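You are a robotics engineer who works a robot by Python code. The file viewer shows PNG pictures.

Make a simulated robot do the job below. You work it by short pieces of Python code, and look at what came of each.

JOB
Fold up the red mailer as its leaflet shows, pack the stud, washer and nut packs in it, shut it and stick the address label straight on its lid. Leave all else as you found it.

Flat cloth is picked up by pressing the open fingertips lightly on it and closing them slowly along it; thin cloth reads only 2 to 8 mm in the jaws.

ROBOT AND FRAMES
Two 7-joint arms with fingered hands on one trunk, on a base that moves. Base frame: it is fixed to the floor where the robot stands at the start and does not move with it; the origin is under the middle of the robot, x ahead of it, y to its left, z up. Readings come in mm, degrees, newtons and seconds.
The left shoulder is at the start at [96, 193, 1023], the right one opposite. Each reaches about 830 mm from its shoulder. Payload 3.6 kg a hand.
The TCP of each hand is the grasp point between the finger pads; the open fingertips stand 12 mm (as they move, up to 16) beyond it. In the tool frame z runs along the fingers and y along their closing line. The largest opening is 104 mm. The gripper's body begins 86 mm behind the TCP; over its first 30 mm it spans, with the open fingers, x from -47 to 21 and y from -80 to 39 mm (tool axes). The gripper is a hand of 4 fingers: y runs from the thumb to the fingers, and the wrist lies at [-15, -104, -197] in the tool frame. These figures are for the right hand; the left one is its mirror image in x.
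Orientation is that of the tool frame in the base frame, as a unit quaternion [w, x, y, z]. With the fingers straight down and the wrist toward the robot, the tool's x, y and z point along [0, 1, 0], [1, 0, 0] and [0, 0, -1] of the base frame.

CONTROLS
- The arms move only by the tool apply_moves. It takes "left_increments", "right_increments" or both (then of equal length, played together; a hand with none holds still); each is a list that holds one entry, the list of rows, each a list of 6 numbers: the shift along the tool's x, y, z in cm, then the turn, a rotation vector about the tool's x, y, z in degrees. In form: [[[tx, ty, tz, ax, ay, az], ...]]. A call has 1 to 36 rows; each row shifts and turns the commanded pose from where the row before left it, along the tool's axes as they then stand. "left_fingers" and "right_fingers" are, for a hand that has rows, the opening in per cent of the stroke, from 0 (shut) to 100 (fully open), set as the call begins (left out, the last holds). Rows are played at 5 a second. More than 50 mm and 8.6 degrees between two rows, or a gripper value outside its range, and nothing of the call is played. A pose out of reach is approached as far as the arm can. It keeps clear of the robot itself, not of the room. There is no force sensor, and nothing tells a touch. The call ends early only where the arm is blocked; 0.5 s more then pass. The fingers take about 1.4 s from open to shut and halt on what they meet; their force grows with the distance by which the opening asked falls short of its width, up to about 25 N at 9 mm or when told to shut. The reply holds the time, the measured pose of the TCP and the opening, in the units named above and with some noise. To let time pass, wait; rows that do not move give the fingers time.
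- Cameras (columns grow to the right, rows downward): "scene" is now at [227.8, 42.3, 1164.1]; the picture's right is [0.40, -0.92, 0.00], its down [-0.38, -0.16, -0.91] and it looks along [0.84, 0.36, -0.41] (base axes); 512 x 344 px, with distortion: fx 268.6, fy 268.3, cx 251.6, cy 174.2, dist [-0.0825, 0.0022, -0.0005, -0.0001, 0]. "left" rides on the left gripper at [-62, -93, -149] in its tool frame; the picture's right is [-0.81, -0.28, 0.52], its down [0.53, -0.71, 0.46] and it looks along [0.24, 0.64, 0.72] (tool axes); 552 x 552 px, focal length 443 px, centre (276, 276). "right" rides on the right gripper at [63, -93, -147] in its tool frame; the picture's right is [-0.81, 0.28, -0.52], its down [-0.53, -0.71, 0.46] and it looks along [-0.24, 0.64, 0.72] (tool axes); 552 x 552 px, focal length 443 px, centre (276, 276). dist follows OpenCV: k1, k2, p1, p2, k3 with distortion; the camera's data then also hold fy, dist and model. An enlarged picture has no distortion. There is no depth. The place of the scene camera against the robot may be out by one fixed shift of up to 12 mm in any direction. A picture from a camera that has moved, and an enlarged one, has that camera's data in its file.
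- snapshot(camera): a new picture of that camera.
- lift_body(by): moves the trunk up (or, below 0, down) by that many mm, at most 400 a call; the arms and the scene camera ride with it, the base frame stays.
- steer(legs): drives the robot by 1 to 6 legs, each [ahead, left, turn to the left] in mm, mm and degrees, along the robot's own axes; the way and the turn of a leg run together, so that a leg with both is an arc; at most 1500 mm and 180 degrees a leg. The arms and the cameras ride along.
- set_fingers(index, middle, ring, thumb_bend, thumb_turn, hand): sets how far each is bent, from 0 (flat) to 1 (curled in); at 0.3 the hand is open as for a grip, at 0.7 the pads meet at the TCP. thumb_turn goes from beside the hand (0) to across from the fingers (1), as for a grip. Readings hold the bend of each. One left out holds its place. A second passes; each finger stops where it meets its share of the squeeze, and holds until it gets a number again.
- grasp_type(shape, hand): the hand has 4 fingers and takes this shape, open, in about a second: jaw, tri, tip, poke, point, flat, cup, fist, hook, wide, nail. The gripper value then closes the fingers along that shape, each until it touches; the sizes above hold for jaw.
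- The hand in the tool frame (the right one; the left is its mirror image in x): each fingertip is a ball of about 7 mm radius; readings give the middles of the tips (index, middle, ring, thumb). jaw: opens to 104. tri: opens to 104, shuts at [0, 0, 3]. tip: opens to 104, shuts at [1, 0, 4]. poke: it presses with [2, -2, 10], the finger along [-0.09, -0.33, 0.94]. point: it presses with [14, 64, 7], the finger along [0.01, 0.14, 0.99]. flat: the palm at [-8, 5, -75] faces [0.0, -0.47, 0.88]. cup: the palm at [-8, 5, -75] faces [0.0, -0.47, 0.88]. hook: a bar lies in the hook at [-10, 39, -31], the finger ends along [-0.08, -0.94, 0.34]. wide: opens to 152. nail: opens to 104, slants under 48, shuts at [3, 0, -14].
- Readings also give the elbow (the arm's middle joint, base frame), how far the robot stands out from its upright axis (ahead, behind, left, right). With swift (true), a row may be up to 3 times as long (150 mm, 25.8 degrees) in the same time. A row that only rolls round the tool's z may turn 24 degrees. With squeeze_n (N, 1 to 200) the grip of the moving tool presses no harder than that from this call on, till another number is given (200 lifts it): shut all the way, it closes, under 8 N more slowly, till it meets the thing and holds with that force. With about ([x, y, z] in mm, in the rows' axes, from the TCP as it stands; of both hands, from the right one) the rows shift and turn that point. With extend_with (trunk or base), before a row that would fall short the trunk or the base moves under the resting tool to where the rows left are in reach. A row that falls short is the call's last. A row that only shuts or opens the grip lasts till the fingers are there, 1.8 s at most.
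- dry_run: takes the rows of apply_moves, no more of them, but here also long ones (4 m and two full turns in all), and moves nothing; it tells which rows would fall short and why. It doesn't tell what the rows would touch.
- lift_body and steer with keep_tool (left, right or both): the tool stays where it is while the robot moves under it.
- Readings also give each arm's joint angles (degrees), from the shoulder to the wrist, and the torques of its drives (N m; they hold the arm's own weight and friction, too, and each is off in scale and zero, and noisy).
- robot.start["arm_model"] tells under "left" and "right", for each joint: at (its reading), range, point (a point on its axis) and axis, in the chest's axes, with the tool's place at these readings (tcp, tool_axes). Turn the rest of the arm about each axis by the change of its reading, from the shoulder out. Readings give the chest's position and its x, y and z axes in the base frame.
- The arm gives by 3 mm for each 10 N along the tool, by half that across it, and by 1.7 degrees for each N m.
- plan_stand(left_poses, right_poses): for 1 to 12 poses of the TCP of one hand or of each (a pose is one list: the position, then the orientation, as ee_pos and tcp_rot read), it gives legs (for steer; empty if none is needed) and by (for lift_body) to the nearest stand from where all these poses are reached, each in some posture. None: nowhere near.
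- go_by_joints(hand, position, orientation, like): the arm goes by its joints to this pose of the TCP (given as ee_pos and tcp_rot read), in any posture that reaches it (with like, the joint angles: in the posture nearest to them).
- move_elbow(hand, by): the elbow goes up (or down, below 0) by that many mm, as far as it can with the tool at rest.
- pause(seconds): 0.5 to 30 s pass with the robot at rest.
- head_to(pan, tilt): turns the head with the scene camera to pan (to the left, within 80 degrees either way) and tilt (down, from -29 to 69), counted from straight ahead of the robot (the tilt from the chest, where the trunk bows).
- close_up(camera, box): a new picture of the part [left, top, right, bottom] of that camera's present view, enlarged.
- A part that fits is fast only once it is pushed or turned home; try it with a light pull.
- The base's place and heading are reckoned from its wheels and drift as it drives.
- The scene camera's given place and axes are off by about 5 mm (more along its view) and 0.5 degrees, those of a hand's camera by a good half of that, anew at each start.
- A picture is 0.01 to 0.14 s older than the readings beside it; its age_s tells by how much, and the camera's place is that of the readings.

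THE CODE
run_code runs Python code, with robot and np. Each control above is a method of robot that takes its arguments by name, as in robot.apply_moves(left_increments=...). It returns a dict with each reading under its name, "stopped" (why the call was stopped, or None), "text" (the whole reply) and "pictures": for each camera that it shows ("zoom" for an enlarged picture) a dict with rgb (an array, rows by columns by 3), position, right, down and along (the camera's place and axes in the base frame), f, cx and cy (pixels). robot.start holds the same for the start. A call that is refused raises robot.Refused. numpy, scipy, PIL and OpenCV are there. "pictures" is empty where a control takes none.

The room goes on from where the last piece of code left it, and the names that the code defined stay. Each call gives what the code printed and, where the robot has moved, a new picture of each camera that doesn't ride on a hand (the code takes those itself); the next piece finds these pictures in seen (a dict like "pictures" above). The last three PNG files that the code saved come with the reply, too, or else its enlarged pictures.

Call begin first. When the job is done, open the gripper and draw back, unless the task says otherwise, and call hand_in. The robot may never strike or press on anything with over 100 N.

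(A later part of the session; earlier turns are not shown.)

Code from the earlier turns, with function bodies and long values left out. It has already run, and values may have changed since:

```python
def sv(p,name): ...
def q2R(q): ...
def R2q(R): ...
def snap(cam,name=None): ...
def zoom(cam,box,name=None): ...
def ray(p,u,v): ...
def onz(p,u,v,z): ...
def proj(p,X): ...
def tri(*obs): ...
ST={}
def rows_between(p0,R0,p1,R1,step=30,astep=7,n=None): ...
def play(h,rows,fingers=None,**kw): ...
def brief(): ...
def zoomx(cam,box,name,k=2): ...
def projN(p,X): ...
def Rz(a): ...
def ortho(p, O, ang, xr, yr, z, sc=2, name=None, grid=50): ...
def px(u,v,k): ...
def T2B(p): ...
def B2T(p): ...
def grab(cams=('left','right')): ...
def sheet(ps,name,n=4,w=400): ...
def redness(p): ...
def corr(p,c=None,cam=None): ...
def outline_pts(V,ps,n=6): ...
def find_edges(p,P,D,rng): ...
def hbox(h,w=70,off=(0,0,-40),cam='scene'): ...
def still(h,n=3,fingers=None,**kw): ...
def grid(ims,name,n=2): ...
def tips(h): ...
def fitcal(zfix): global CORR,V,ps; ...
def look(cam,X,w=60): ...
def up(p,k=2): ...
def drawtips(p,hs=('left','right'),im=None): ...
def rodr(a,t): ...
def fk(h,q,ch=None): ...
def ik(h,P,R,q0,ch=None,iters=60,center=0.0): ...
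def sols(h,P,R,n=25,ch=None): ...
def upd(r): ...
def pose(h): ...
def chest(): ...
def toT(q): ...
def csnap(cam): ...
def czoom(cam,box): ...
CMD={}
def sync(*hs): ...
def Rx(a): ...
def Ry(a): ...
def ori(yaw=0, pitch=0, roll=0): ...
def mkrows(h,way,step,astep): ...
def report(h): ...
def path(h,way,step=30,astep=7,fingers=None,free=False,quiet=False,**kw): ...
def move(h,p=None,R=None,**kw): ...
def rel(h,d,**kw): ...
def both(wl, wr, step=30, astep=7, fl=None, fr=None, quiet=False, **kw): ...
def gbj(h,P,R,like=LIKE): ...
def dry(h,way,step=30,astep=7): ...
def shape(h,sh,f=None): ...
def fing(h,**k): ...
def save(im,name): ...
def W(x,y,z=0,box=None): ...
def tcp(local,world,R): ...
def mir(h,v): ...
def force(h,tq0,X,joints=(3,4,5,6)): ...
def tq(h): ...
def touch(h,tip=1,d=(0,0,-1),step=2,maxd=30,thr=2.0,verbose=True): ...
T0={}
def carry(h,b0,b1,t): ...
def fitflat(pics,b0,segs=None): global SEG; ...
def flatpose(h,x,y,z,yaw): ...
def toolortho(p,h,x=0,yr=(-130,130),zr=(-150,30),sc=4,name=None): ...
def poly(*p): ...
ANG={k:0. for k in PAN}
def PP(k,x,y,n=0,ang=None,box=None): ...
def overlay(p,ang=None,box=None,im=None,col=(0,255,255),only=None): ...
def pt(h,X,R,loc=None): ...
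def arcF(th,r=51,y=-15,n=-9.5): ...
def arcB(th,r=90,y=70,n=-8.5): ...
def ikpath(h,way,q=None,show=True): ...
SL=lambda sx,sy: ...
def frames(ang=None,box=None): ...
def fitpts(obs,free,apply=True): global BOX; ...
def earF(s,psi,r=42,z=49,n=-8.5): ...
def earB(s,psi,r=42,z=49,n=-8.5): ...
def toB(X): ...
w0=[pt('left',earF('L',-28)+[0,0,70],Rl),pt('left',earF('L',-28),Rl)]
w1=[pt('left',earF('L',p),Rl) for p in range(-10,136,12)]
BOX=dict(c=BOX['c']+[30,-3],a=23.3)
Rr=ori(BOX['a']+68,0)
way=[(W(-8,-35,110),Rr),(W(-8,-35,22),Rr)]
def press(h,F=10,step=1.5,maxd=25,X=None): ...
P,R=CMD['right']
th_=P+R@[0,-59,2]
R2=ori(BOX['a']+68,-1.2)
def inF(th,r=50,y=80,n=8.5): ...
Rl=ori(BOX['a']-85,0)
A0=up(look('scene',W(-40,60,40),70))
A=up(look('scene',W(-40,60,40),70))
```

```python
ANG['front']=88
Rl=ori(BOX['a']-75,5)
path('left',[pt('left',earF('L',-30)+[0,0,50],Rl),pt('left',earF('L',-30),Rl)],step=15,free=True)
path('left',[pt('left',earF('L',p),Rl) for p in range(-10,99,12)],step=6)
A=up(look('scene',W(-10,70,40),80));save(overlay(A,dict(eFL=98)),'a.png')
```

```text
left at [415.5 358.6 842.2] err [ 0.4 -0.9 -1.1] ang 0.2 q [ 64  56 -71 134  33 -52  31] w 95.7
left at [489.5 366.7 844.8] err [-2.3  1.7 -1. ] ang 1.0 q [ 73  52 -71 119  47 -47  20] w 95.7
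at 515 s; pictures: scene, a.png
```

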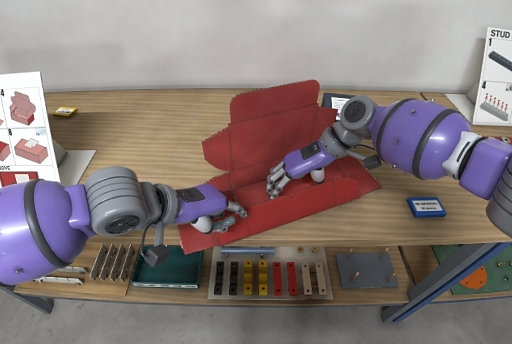

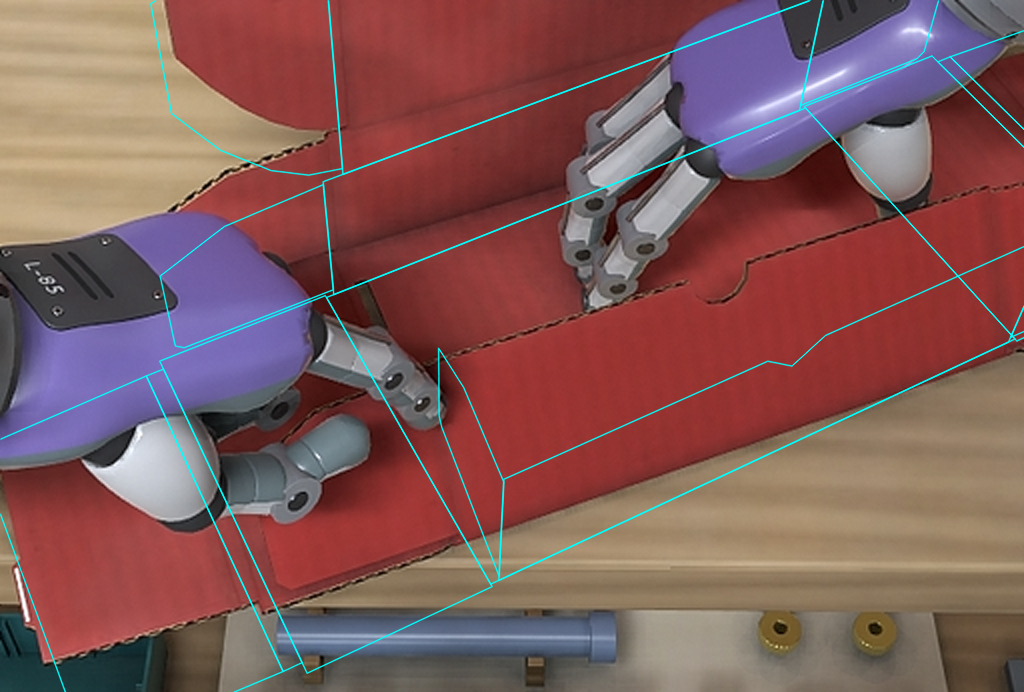

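```python
rel('left',[-50,20,5],step=8);rel('left',[-10,60,50],free=True)
BOX['a']-=5;BOX['c']=BOX['c']+[4,0]
A=up(look('scene',W(0,20,40),110));save(overlay(A),'a.png')
```

```text
left at [442.  385.1 848.9] err [ 0.1  0.1 -1.9] ang 0.4 q [ 68  60 -70 130  42 -48  25] w 0.0
left at [432.1 445.5 899.2] err [ 0.3  0.5 -1.6] ang 0.5 q [ 72  75 -67 135  58 -43  16] w 0.0
at 518 s; pictures: scene, a.png
```

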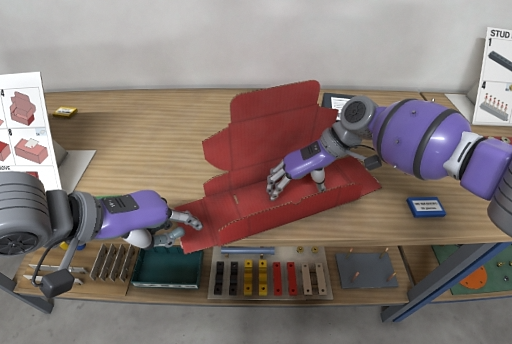

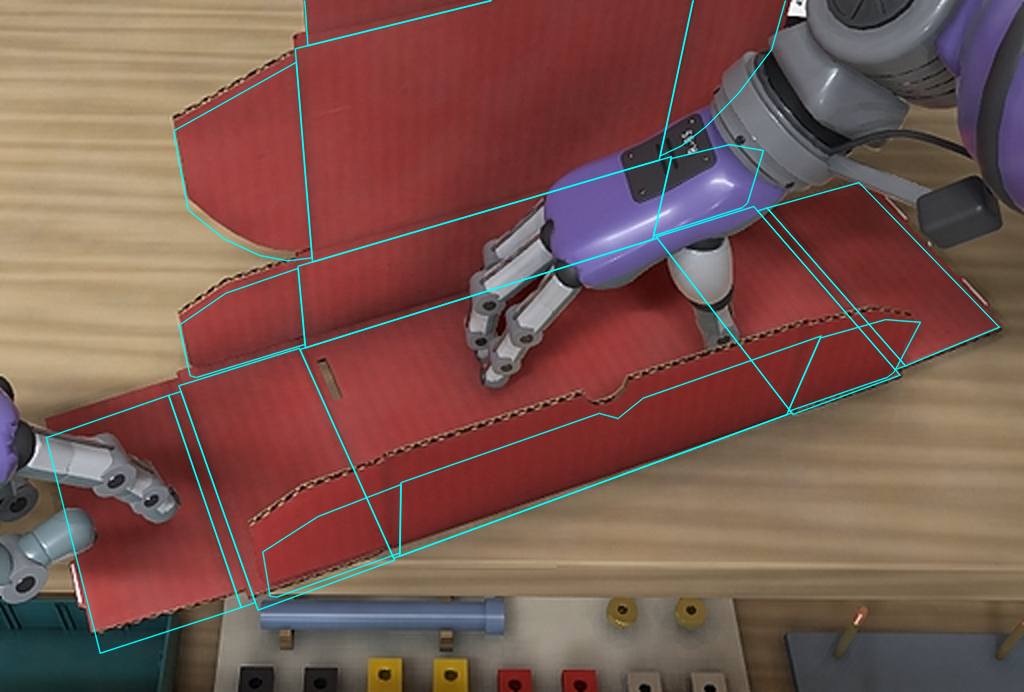

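```python
fitpts([(A,*SL(1,1),330,378),(A,'iL',-61,243,92,630),(A,'iL',61,243,46,419),(A,'iR',-61,-243,1000,329),(A,'back',131,105,296,255),(A,'eBL',114,167,179,312),(A,'front',-131,11,582,393),(A,'front',-131,-11,628,378),(A,'eFL',-114,167,250,523),(A,'eFR',-114,-167,911,314),(A,'wL',234.5,152.7,173,118)],['box','back','lid','front','eFL','eFR'])
Rl=ori(BOX['a']-85,0)
path('left',[pt('left',inF(112)+[0,0,55],Rl),pt('left',inF(112),Rl)],step=20,free=True)
path('left',[pt('left',inF(t),Rl) for t in range(100,54,-9)],step=5)
path('left',[pt('left',inF(t),Rl) for t in range(70,100,12)]+[pt('left',inF(100)+[0,0,55],Rl),pt('left',W(-100,170,105),ori(BOX['a']-40,10))],step=12)
ANG.update(front=86,eFL=0)
def eFway(s,ps_,r=52,z=13.5):
    sg=1 if s=='L' else -1;h='left' if s=='L' else 'right'
    return [pt(h,earF(s,p,r,z),ori(BOX['a']-sg*(max(p,0)*0.4+40),12)) for p in ps_]
w0=eFway('L',[-25]);w1=eFway('L',range(-10,136,12))
dry('left',w0+w1)
A=up(look('scene',W(-40,60,40),70));save(overlay(A),'b.png')
```

```text
{'back': 91.8, 'lid': -1.0, 'front': 94.7, 'eFL': 0.3, 'eFR': -1.7} {'c': [603.7, 225.3], 'a': 20.2} res [1.1 1.1 0.2 1.  1.5 1.1 1.3 0.9 0.5 0.4 0.7]
left at [521.7 350.7 845.1] err [-2.2  0.9 -0.2] ang 0.3 q [ 81  43 -72 104  70 -52 -10] w 0.0
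left at [480.6 332.4 848. ] err [ 2.1 -0.7  0. ] ang 0.6 q [ 79  45 -74 114  62 -53   1] w 95.9
left at [423.6 375.2 895.6] err [27.  -9.1  0.7] ang 9.9 q [ 66  56 -67 144  22 -70  54] w 0.0
!! short clock: 527.5
left_ee_pos: [316.2, 469.3, 895.6]
left_tcp_rot: [0.05, 0.791, 0.608, 0.046]
left_grip_width: 0.0
left_shape: point
left_bend: [0.28, 1.0, 1.0, 0.98, 0.87]
left_fingertips: [[-13.6, 62.6, -0.5], [9.8, -7.5, -57.0], [24.8, -10.3, -61.6], [-16.9, 30.8, -27.3]]
left_joint angles: [65.7, 56
Traceback (most recent call last):
  File "code86", line 6, in <module>
    path('left',[pt('left',inF(t),Rl) for t in range(70,100,12)]+[pt('left',inF(100)+[0,0,55],Rl),pt('left',W(-100,170,105),ori(BOX['a']-40,10))],step=12)
    ~~~~^^^^^^^^^^^^^^^^^^^^^^^^^^^^^^^^^^^^^^^^^^^^^^^^^^^^^^^^^^^^^^^^^^^^^^^^^^^^^^^^^^^^^^^^^^^^^^^^^^^^^^^^^^^^^^^^^^^^^^^^^^^^^^^^^^^^^^^^^^^^^^^^^^
  File "code25", line 40, in path
    print('!! short',r['text'][:300]); sync(h); raise RuntimeError('fell short')
                                                ^^^^^^^^^^^^^^^^^^^^^^^^^^^^^^^^
RuntimeError: fell short
at 527 s; pictures: scene
```

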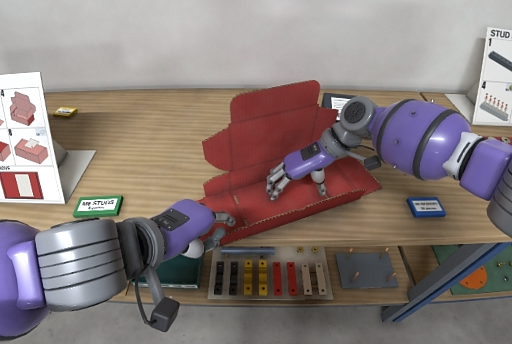

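```python
ANG.update(front=85,eFL=0)
def eFway(s,ps_,r=52,z=13.5):
    sg=1 if s=='L' else -1;h='left' if s=='L' else 'right'
    return [pt(h,earF(s,p,r,z),ori(BOX['a']-sg*(max(p,0)*0.17+68),12)) for p in ps_]
w0=eFway('L',[-22]);w1=eFway('L',range(-10,136,12))
wa=[(w0[0][0]+[0,0,80],w0[0][1])]
dry('left',wa+w0+w1)
path('left',wa,step=15,free=True)
A=up(look('scene',W(-40,60,40),70));save(overlay(A),'b.png')
```

```text
every row is in reach
left fingertips at the last pose, as now bent (base frame): [[465.0, 418.0, 819.0], [440.0, 498.0, 860.0], [450.0, 509.0, 864.0], [442.0, 447.0, 838.0]]
left at [431.5 391.1 878.4] err [ 0.4  2.5 -0.3] ang 0.4 q [ 67  67 -70 136  36 -40  31] w 0.0
at 529 s; pictures: scene, b.png
```

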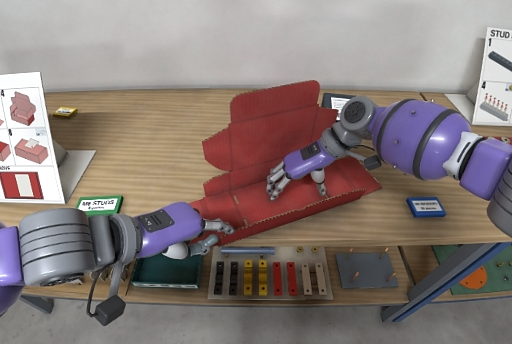

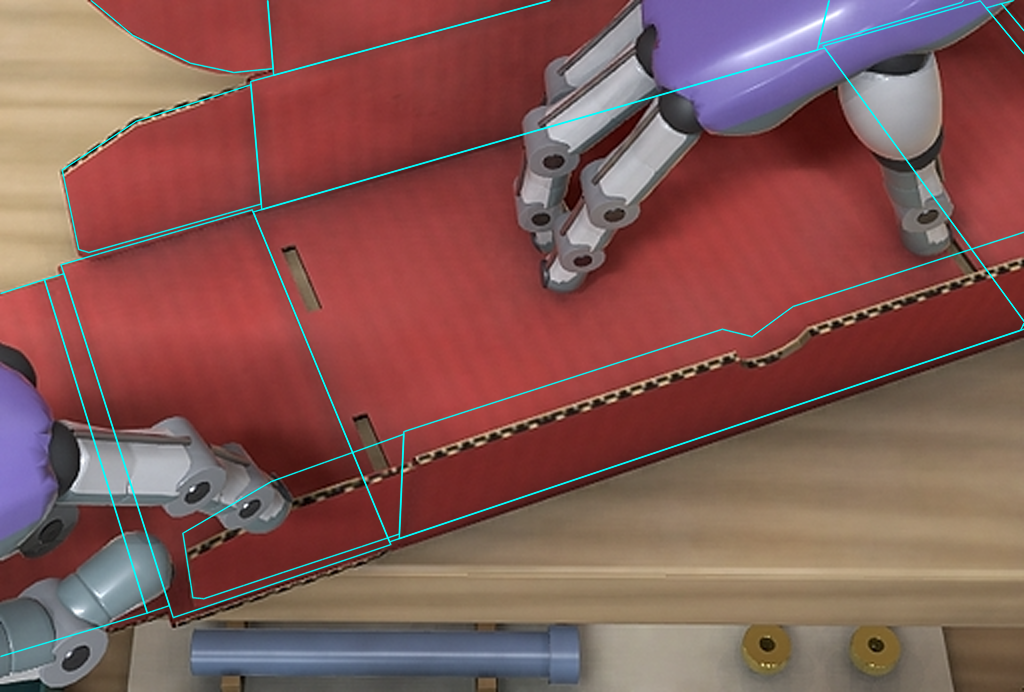

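```python
ANG.update(front=88,eFL=0)
w0=eFway('L',[-32])
path('left',[(w0[0][0]+[0,0,70],w0[0][1])]+w0,step=15,free=True)
path('left',eFway('L',range(-12,61,12)),step=6)
A=up(look('scene',W(-30,80,30),70));save(overlay(A,dict(eFL=60)),'a.png');save(overlay(up(csnap('left'),1.5),dict(eFL=60)),'b.png')
```

```text
left at [426.5 380.3 798.7] err [-0.  -0.8 -1.3] ang 0.2 q [ 58  60 -74 126  22 -33  34] w 0.0
left at [510.2 405.6 802.2] err [ 0.4 -0.6 -0.4] ang 0.4 q [ 89  57 -98 106  74 -17 -10] w 0.0
at 535 s; pictures: scene, a.png, b.png
```

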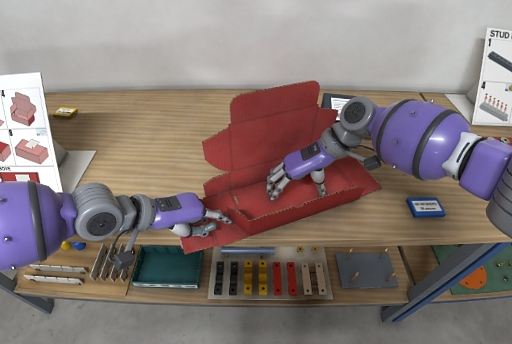

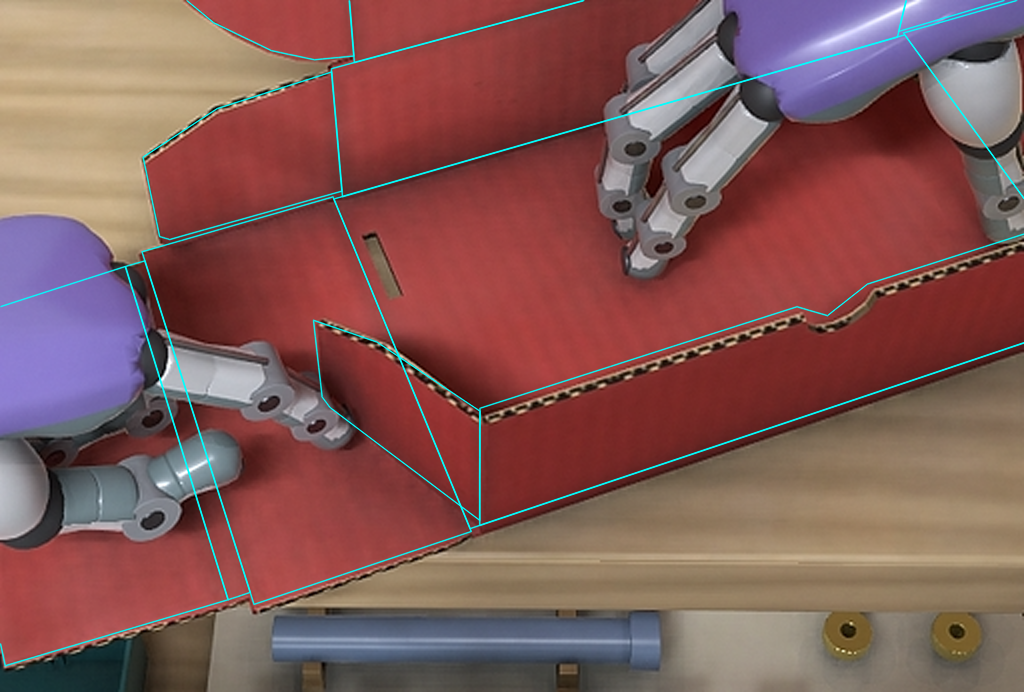

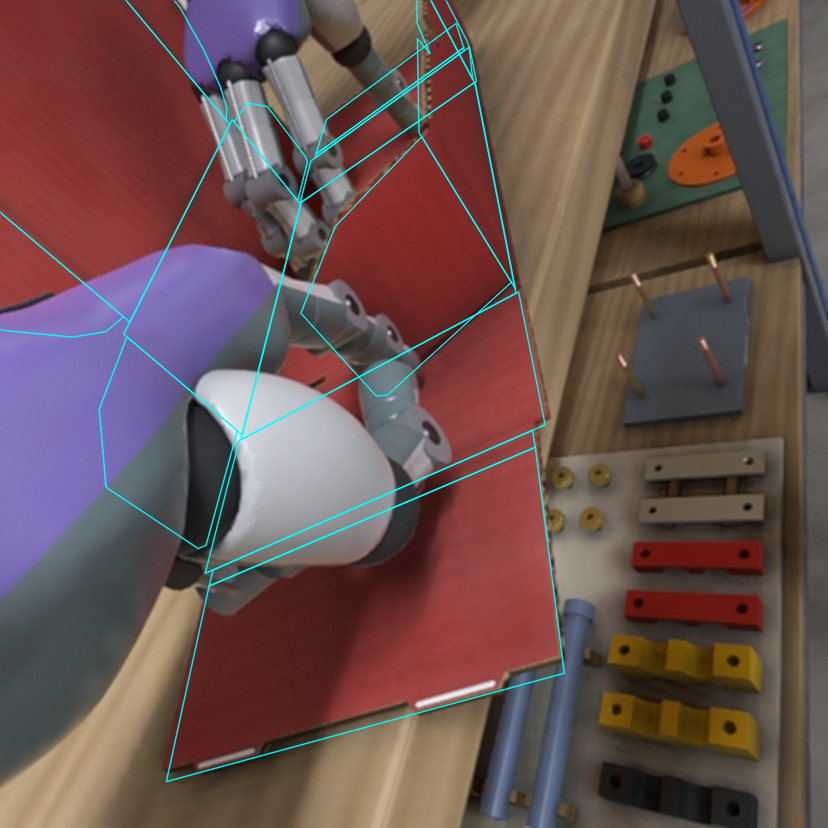

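```python
ANG['front']=86
path('left',eFway('L',list(range(70,131,10))),step=6)
A0=up(look('scene',W(-30,80,30),70))
path('left',eFway('L',range(120,59,-15)),step=8)
A=up(look('scene',W(-30,80,30),70));save(overlay(A0,dict(eFL=130)),'a.png');save(overlay(A,dict(eFL=90)),'b.png')
```

```text
left at [547.4 353.9 805.7] err [ 0.2 -0.2  1.4] ang 0.3 q [ 89  45 -92  91 103 -27 -43] w 96.1
left at [510.1 405.7 804.8] err [ 0.8 -0.3  0.8] ang 0.1 q [  90   57 -100  106   73  -16   -8] w 0.0
at 540 s; pictures: scene, a.png, b.png
```

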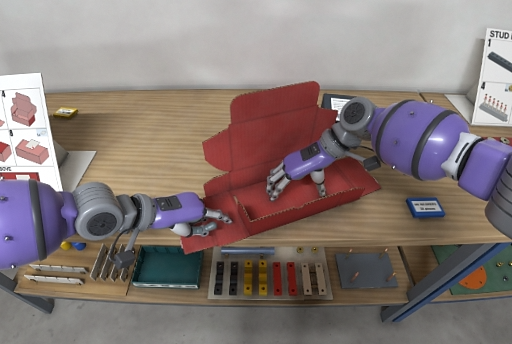

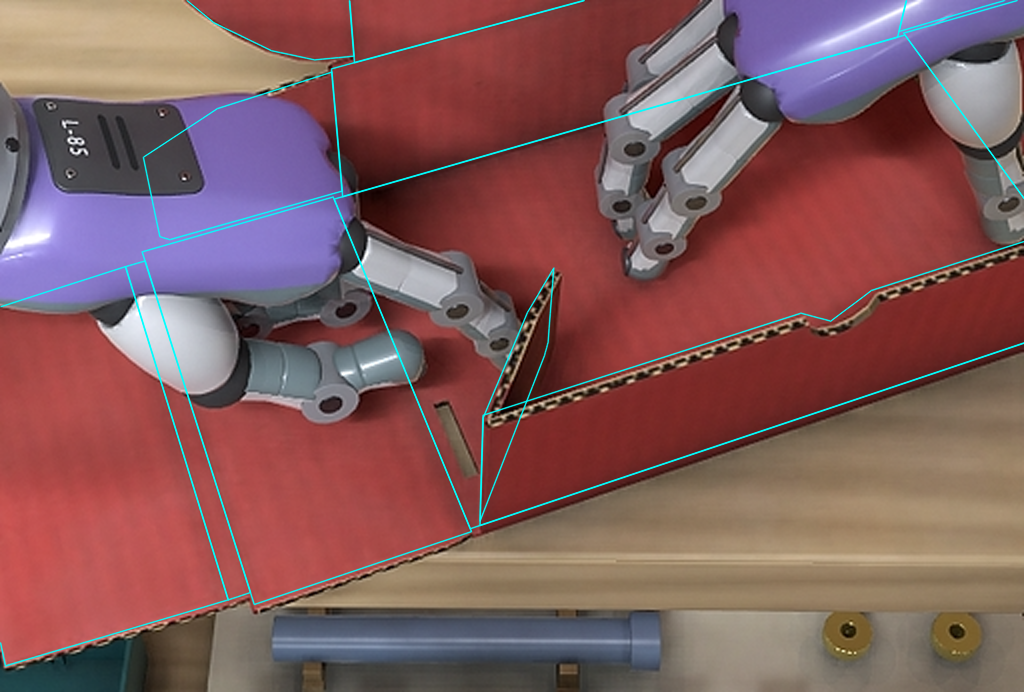

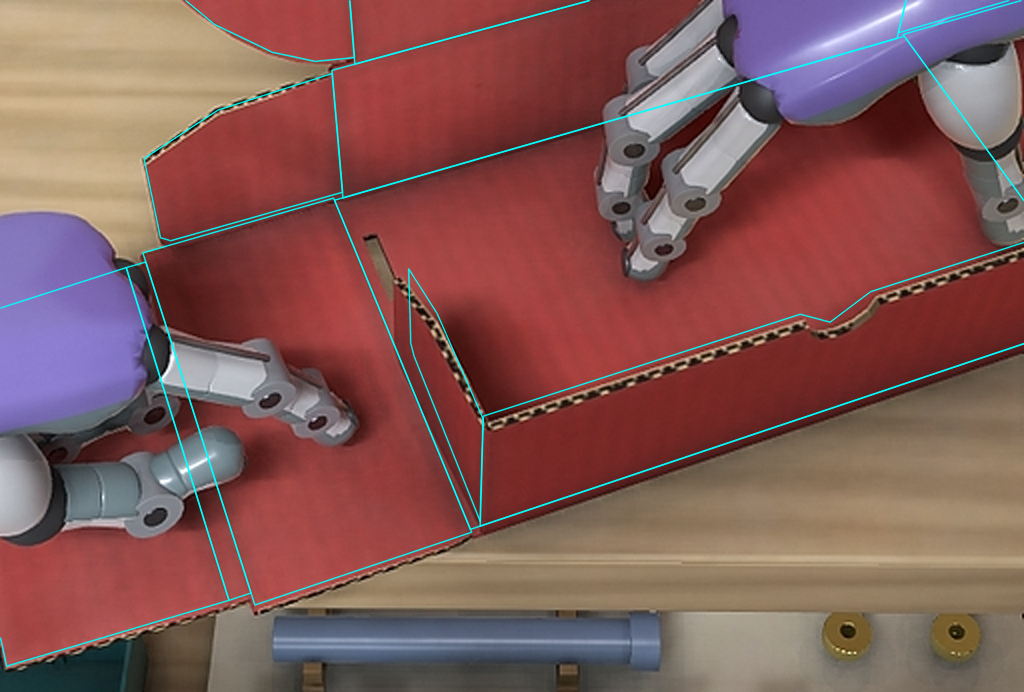

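```python
ANG.update(front=84,eFL=86,lid=0)
def inB(th,r=58,y=80,n=8.5): return PP('back',66.5+r,y,n,ang=dict(back=th))
Rl=ori(BOX['a']-28,0)
wa=[pt('left',W(-35,160,100),ori(BOX['a']-65,5)),pt('left',inB(112)+[0,0,40],Rl),pt('left',inB(112),Rl)]
wb=[pt('left',inB(t),Rl) for t in range(100,69,-10)]
dry('left',wa+wb)
path('left',wa,step=15,free=True);path('left',wb,step=4)
path('left',[pt('left',inB(t),Rl) for t in(85,100,112)],step=6)
path('left',[pt('left',inB(112)+[0,0,40],Rl),pt('left',W(0,215,100),ori(BOX['a']-75,8))],step=15,free=True)
A=up(look('scene',W(30,80,60),90));save(overlay(A,dict(back=86)),'a.png');save(overlay(up(csnap('left'),1.5),dict(back=86)),'b.png')
```

```text
every row is in reach
left fingertips at the last pose, as now bent (base frame): [[547.0, 478.0, 860.0], [475.0, 494.0, 917.0], [470.0, 509.0, 922.0], [516.0, 472.0, 887.0]]
left at [549.4 335.5 854.3] err [-0.1  0.2  1.6] ang 0.4 q [ 88  34 -84 110  30 -76  72] w 0.0
left at [588.6 347.9 859.5] err [ 0.1 -1.7 -0.1] ang 0.4 q [ 90  34 -83 103  35 -71  67] w 95.7
left at [550.4 335.1 853. ] err [ 0.9 -0.2  0.3] ang 0.2 q [ 89  34 -85 110  30 -75  73] w 0.1
left at [506.3 486.5 891. ] err [ 2.2  0.1 -1.1] ang 0.1 q [ 94  72 -88 114  92 -32 -21] w 0.1
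at 553 s; pictures: scene, a.png, b.png
```

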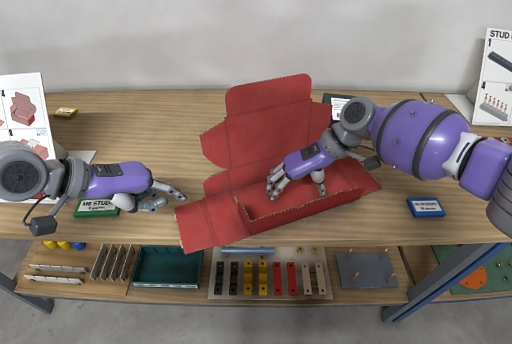

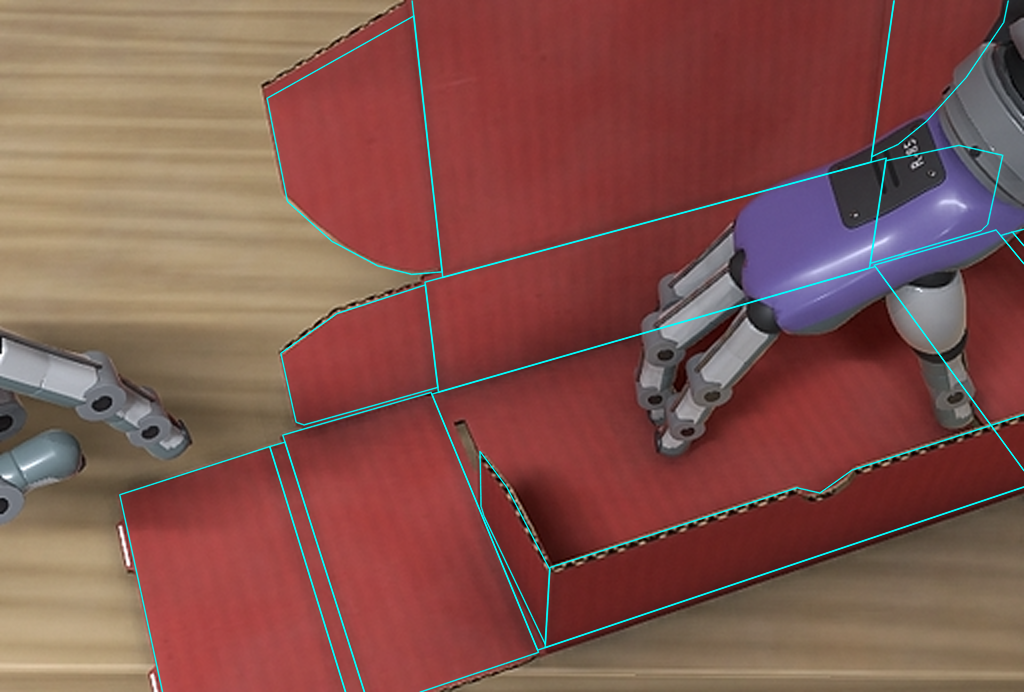

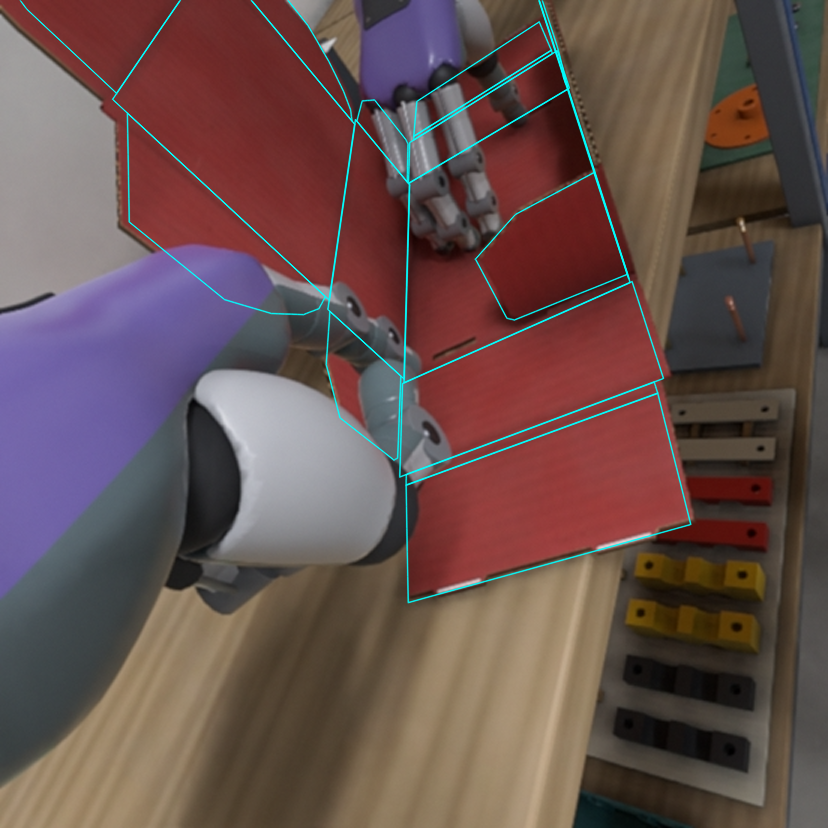

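```python
ANG.update(back=86.5,eBL=0)
def eBway(s,ps_,r=52,z=13.5):
    sg=1 if s=='L' else -1;h='left' if s=='L' else 'right'
    return [pt(h,earB(s,p,r,z),ori(BOX['a']-sg*np.interp(p,[0,40,130],[100,92,76]),12)) for p in ps_]
w0=eBway('L',[-22]);R0_=w0[0][1]
wa=[pt('left',W(95,205,70),R0_),pt('left',W(95,195,18),R0_)]
dry('left',wa+w0+eBway('L',range(-10,131,20)))
path('left',wa+w0,step=15,free=True)
path('left',eBway('L',range(-12,61,12)),step=6)
A=up(look('scene',W(30,80,30),70));save(overlay(A,dict(eBL=60)),'a.png')
```

```text
every row is in reach
left fingertips at the last pose, as now bent (base frame): [[500.0, 446.0, 817.0], [456.0, 517.0, 858.0], [463.0, 530.0, 863.0], [471.0, 468.0, 837.0]]
left at [641.5 462.  799.5] err [-1.4 -0.5  0. ] ang 0.3 q [ 88  31 -76  41 128 -64 -92] w 0.1
left at [570.8 426.8 803.5] err [ 0.5 -0.5 -0.1] ang 0.3 q [ 86  50 -86  84 116 -33 -61] w 0.1
at 561 s; pictures: scene, a.png
```

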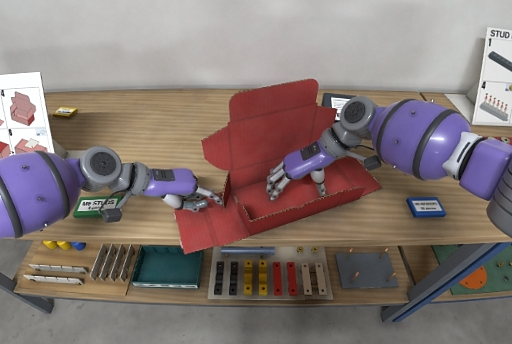

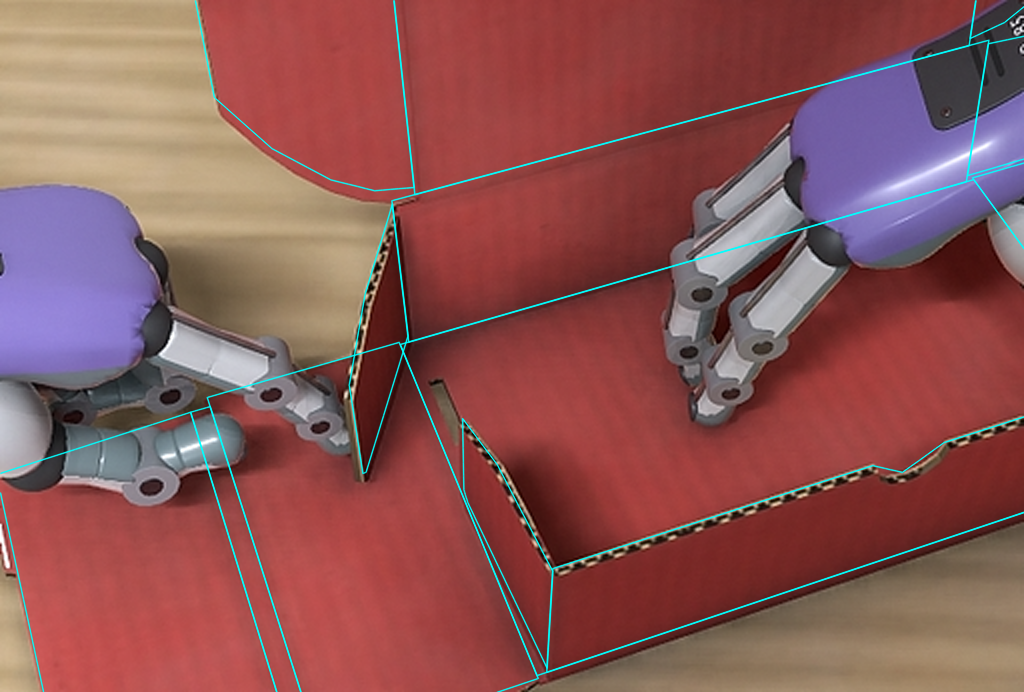

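```python
ANG.update(back=90)
path('left',eBway('L',list(range(71,132,10))),step=6)
A0=up(look('scene',W(10,80,30),70))
path('left',eBway('L',range(120,69,-12)),step=8)
path('left',[pt('left',W(0,175,30),ori(BOX['a']-80,12)),pt('left',W(0,260,90),ori(BOX['a']-75,8))],step=15,free=True)
A=up(look('scene',W(10,80,30),70));save(overlay(A0,dict(eBL=131)),'a.png');save(overlay(A,dict(eBL=87)),'b.png')
```

```text
left at [573.2 363.9 801.1] err [-0.4 -0.7 -0.1] ang 0.2 q [  96   44 -104   93   77  -15   -5] w 0.1
left at [564.1 415.3 801. ] err [-0.6 -0.5 -0.2] ang 0.3 q [ 89  50 -91  88 115 -28 -56] w 96.3
left at [489.1 528.3 883.3] err [ 0.6 -0.4  1.2] ang 0.3 q [ 99  78 -96 113 103 -30 -36] w 96.3
at 569 s; pictures: scene, a.png, b.png
```

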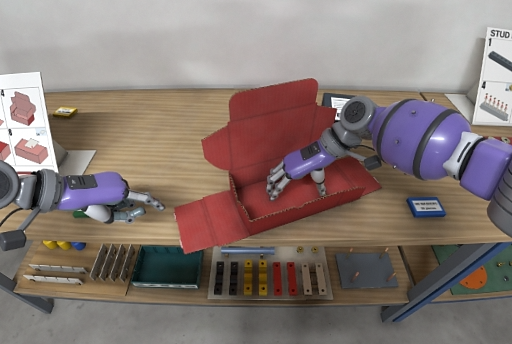

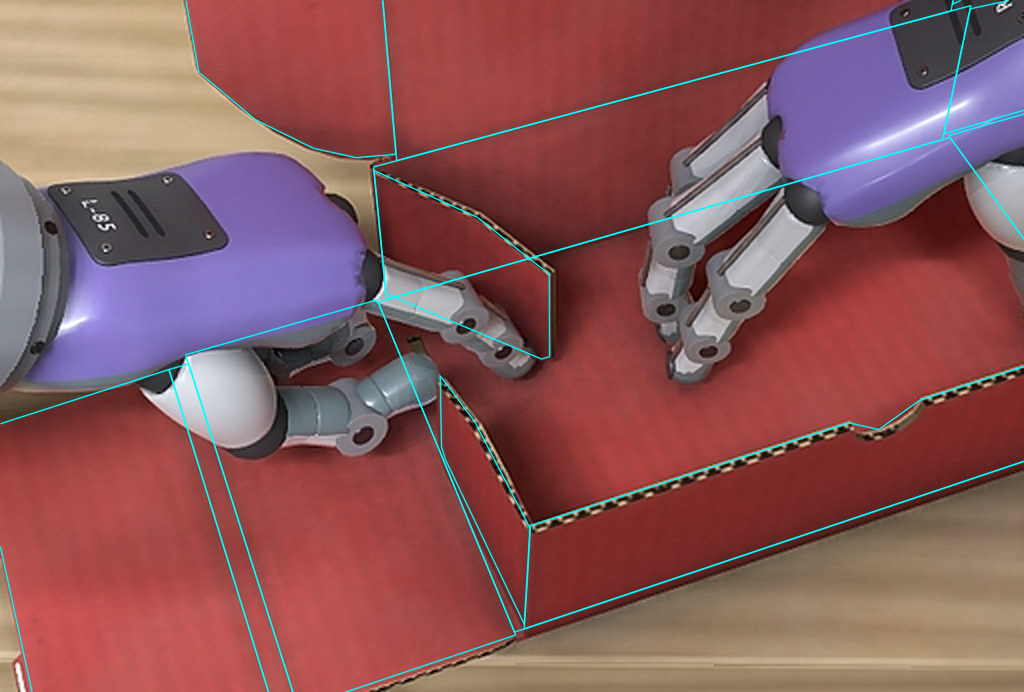

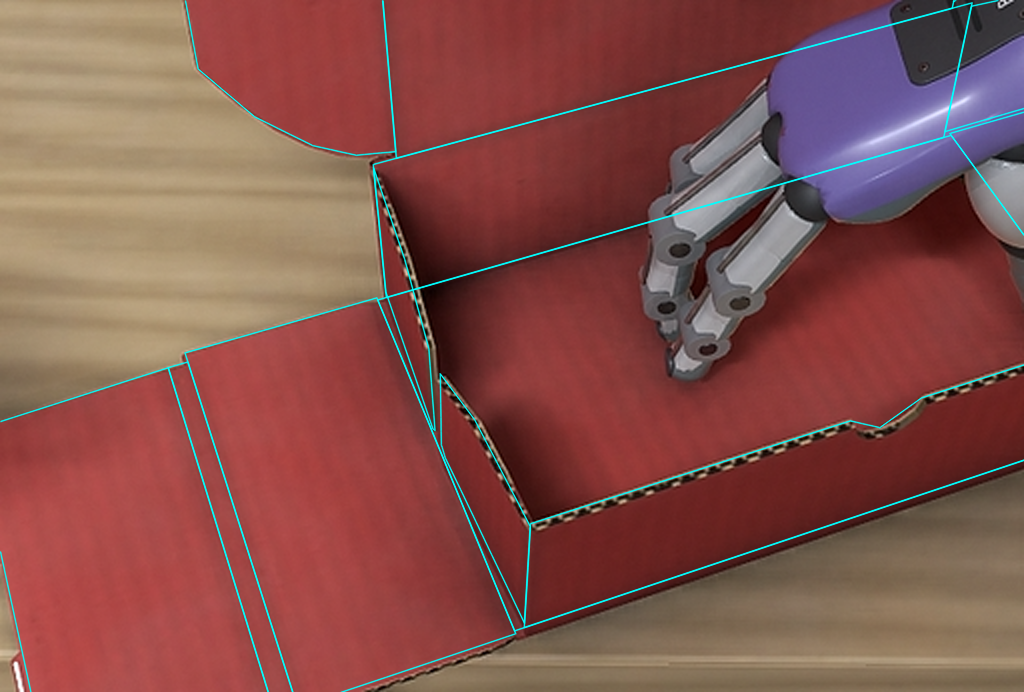

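```python
ANG.update(eBL=87)
move('left',[500,560,960],ori(-45,0),free=True)
B5=dict(c=np.array([598.,338.]),a=-20.)
way=[carry('right',BOX,B5,t) for t in np.linspace(0,1,7)[1:]]
dry('right',way)
path('right',way[:3],step=5,astep=2,quiet=True)
b=dict(c=(BOX['c']+B5['c'])/2,a=0.)
A=up(look('scene',[600,290,840],130));save(overlay(A,box=b),'a.png')
```

```text
left at [499.2 559.7 960.6] err [-0.8 -0.3  0.6] ang 0.5 q [111  80 -93 116  93 -48 -12] w 96.3
every row is in reach
right fingertips at the last pose, as now bent (base frame): [[494.0, 500.0, 801.0], [511.0, 495.0, 799.0], [527.0, 489.0, 803.0], [457.0, 387.0, 804.0]]
at 574 s; pictures: scene, a.png
```

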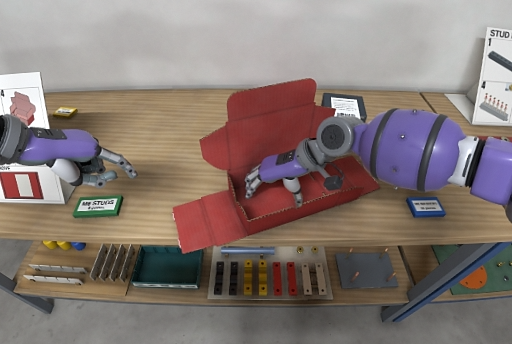

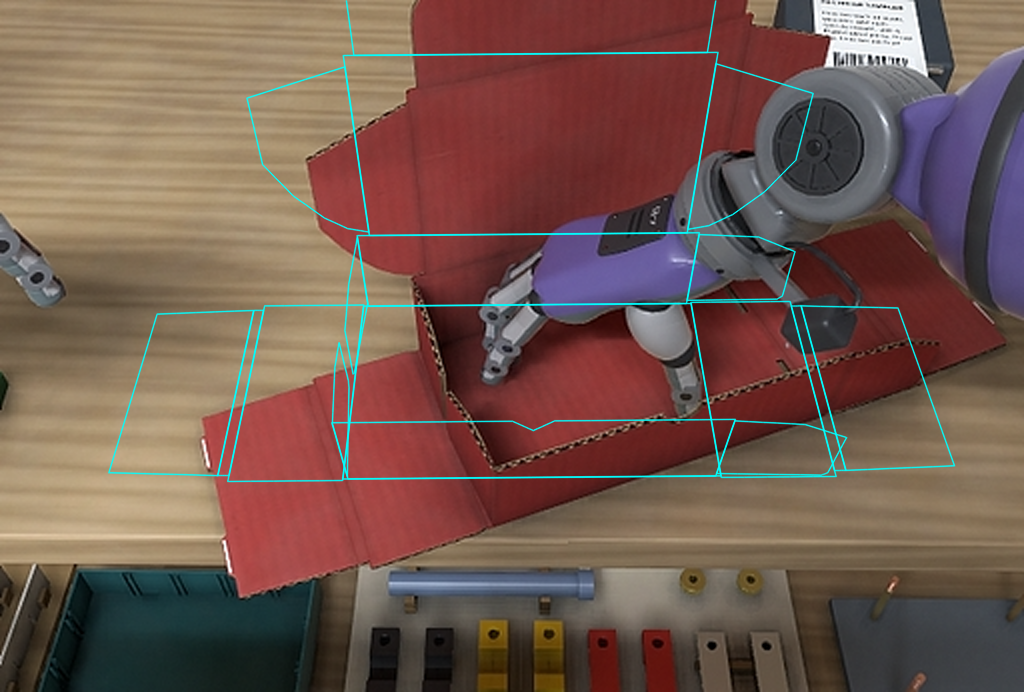

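```python
rel('right',[0,0,14],step=7,quiet=True)
move('right',W(-8,0,30),ori(BOX['a']+62),step=10)
move('right',W(-12,0,110),step=15,free=True)
move('right',W(-60,-38,120),ori(BOX['a']),free=True)
shape('right','tri',40)
G=PP('front',-66.5-36,-38);Rr=ori(BOX['a'])
path('right',[(G+[0,0,70],Rr),(G,Rr)],free=True,step=20)
still('right',3,0,squeeze_n=20)
B5=dict(c=np.array([600.,338.]),a=-21.)
way=[carry('right',BOX,B5,t) for t in np.linspace(0,1,7)[1:]]
dry('right',way)
```

```text
right at [595.8 222.7 830.9] err [-0.3  0.2  0.9] ang 0.1 q [ 96  33 -89  73 108 -51 -55] w 94.4
right at [593.3 221.1 908.5] err [ 0.8 -0.1 -1.5] ang 0.0 q [105  37 -88  81 108 -56 -47] w 94.4
right at [562.2 167.5 921.7] err [ 1.7 -1.4  1.7] ang 0.4 q [110  51 -97 116  50 -57  57] w 94.4
right at [550.  163.9 836.5] err [-0.9 -1.4 -0.6] ang 0.2 q [ 100   50 -101  112   37  -50   62] w 42.1
every row is in reach
right fingertips at the last pose, as now bent (base frame): [[426.0, 454.0, 832.0], [424.0, 438.0, 835.0], [412.0, 424.0, 900.0], [413.0, 448.0, 835.0]]
at 589 s; pictures: scene
```

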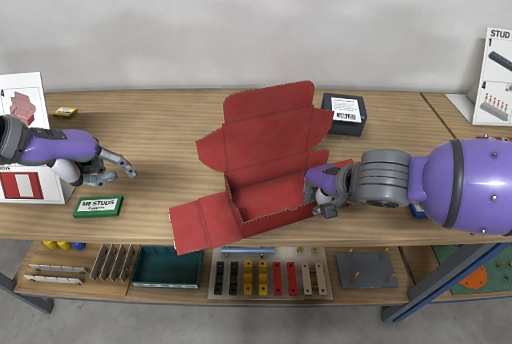

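```python
path('right',way,step=7,astep=2.5)
still('right',3,40);rel('right',[0,0,75],step=15,free=True)
move('right',[490,80,920],ori(40),free=True)
BOX=dict(B5)
A=up(look('scene',W(0,0,40),135));save(overlay(A),'a.png')
```

```text
right at [519.  329.8 836.5] err [-1.1  2.2 -0.3] ang 0.1 q [  90   12  -92  100   29 -100  108] w 0.7
right at [519.6 328.9 911.7] err [-0.5  1.4 -0.1] ang 0.1 q [  98   12  -88  106   38 -107  108] w 42.3
right at [488.6  79.1 921. ] err [-1.4 -0.9  1. ] ang 0.5 q [104  75 -92 123  73 -44  12] w 42.3
at 600 s; pictures: scene, a.png
```

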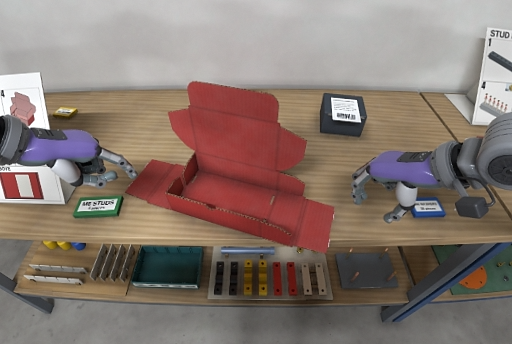

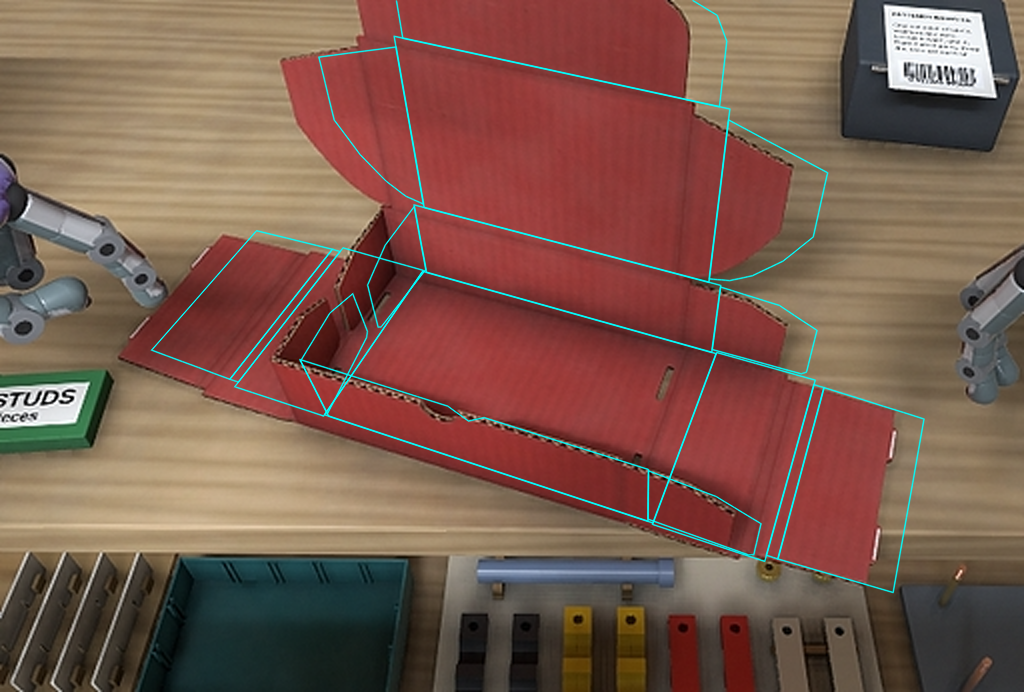

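```python
fitpts([(A,*SL(1,-1),665,383),(A,'iL',-61,243,119,357),(A,'iL',61,243,224,236),(A,'iR',61,-243,895,411),(A,'iR',-61,-243,866,579),(A,'back',131,105,384,205),(A,'eBR',114,-167,788,326),(A,'front',-131,105,273,359),(A,'front',-131,11,421,402),(A,'front',-131,-11,459,412),(A,'eFR',-114,-167,733,513),(A,'wR',234.5,-152.7,793,166),(A,'wL',234.5,152.7,281,60),(A,'eFL',-114,167,325,301),(A,'eBL',114,167,338,285)],['box','back','lid','front','eFL','eFR','eBL','eBR'])
shape('left','jaw',100);still('left',2,100)
Rl=ori(BOX['a']-66,-1)
way=[(W(-20,80,130),Rl),(W(-8,22,115),Rl),(W(-8,22,22),Rl)]
dry('left',way);path('left',way,step=15,free=True)
print([toB(t) for t in tips('left')])
T0['left']=press('left',12)
A=up(look('scene',W(0,0,40),110));save(overlay(A),'a.png')
```

```text
{'back': 88.1, 'lid': 2.8, 'front': 87.7, 'eFL': 86.0, 'eFR': -2.7, 'eBL': 87.5, 'eBR': 2.7} {'c': [599.8, 355.5], 'a': -19.3} res [0.3 2.2 0.8 2.  2.8 0.5 2.4 0.2 0.9 0.6 1.2 1.3 1.4 3.2 0.1]
every row is in reach
left fingertips at the last pose, as now bent (base frame): [[499.0, 460.0, 818.0], [515.0, 465.0, 817.0], [530.0, 470.0, 821.0], [465.0, 574.0, 821.0]]
left at [600.3 378.4 820.5] err [ 0.8 -0.6 -1.5] ang 0.5 q [ 97  32 -91  68 112 -53 -63] w 103.6
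[array([ 10.8, -33.6,  17.2]), array([ 27.3, -27.1,  16. ]), array([ 42.2, -20.6,  19.5]), array([-32.4,  76.6,  19.7])]
press left 13.5 [-1.8  1.4 12.6] [811.  809.7 813.6 811.2]
at 613 s; pictures: scene, a.png
```

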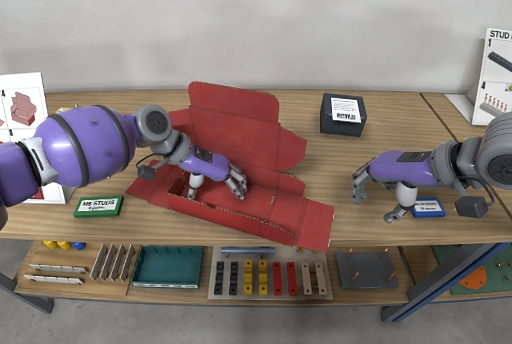

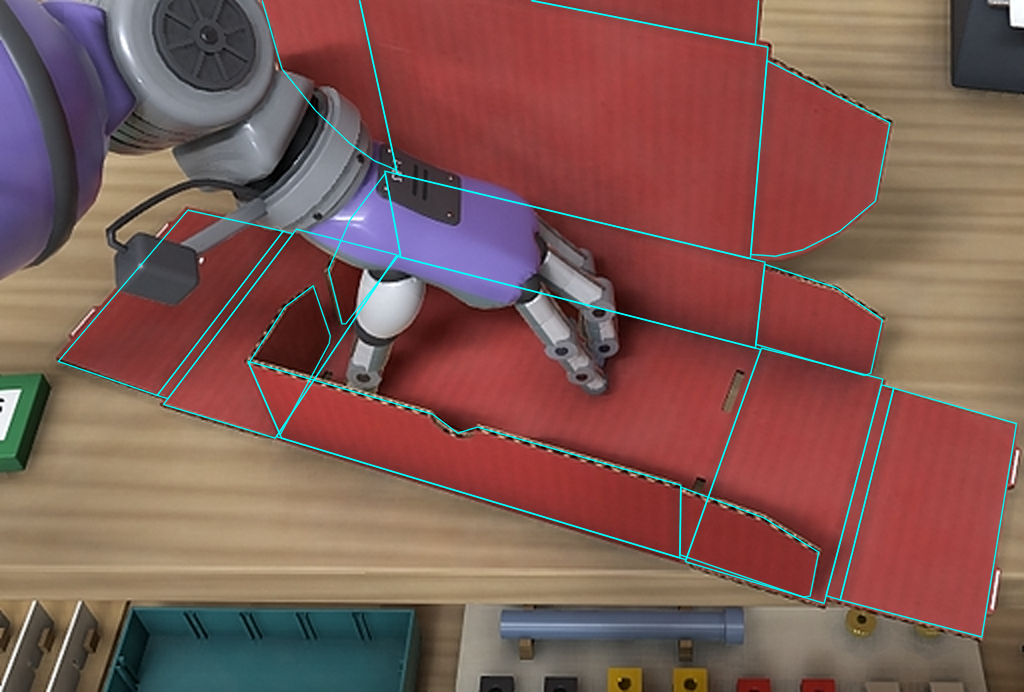

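```python
shape('right','point');still('right',2,squeeze_n=200);print(ST['right_fingertips'][0])
ANG.update(eFR=0,eBR=0,lid=0,front=88.5,back=89)
w0=eFway('R',[-28]);wa=[(w0[0][0]+[0,-10,85],w0[0][1])]
dry('right',wa+w0+eFway('R',range(-10,131,20)))
path('right',wa+w0,step=15,free=True)
path('right',eFway('R',range(-12,61,12)),step=6)
A=up(look('scene',W(-30,-80,30),70));save(overlay(A,dict(eFR=60)),'a.png')
```

```text
[14.2, 62.7, -0.4]
every row is in reach
right fingertips at the last pose, as now bent (base frame): [[463.0, 418.0, 814.0], [480.0, 337.0, 856.0], [496.0, 331.0, 861.0], [456.0, 382.0, 834.0]]
right at [427.9 193.  799.7] err [ 0.6 -0.5 -0.6] ang 0.1 q [ 74  63 -92 126  16 -28  46] w 0.1
right at [509.2 173.7 802.7] err [0.1 0.7 0.5] ang 0.6 q [ 112   52 -128  106   50   -2   24] w 0.1
at 624 s; pictures: scene, a.png
```

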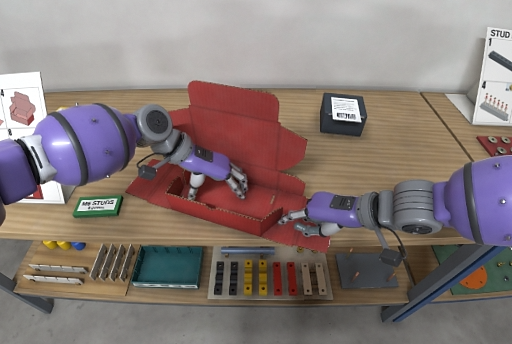

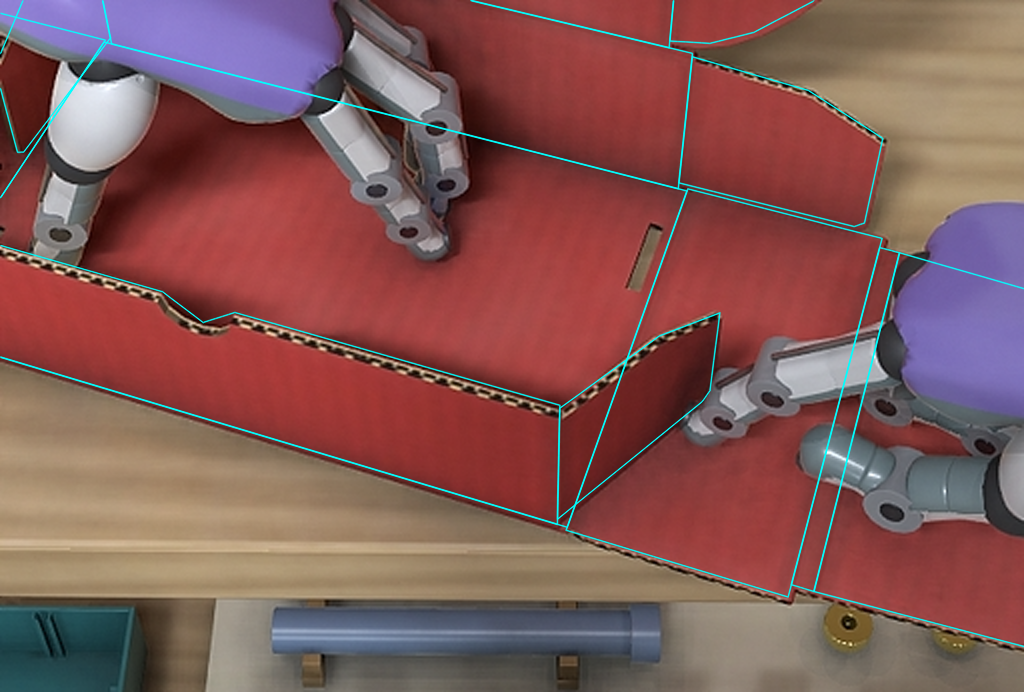

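```python
print(B2T(ST['right_elbow']),B2T(ST['left_elbow']))
upd(robot.move_elbow(hand='right',by=-70));report('right');print(B2T(ST['right_elbow']))
path('right',eFway('R',list(range(71,132,10))),step=6)
path('right',eFway('R',range(120,59,-15)),step=8)
A=up(look('scene',W(-30,-80,30),70));save(overlay(A,dict(eFR=87)),'b.png')
```

```text
[ 313.7 -129.6 1161.4] [ 371.9  626.1 1098.6]
right at [509.2 173.6 802.7] err [0.1 0.6 0.5] ang 0.6 q [ 85  58 -93 105  79 -19 -17] w 95.9
[ 269.8 -148.4 1096.7]
right at [547.5 228.  802.9] err [1.4 1.5 0.6] ang 0.2 q [ 85  45 -87  91 102 -30 -46] w 95.9
right at [508.2 173.6 801.6] err [-0.9  0.5 -0.6] ang 0.3 q [ 86  58 -93 106  79 -19 -17] w 95.9
at 631 s; pictures: scene, b.png
```

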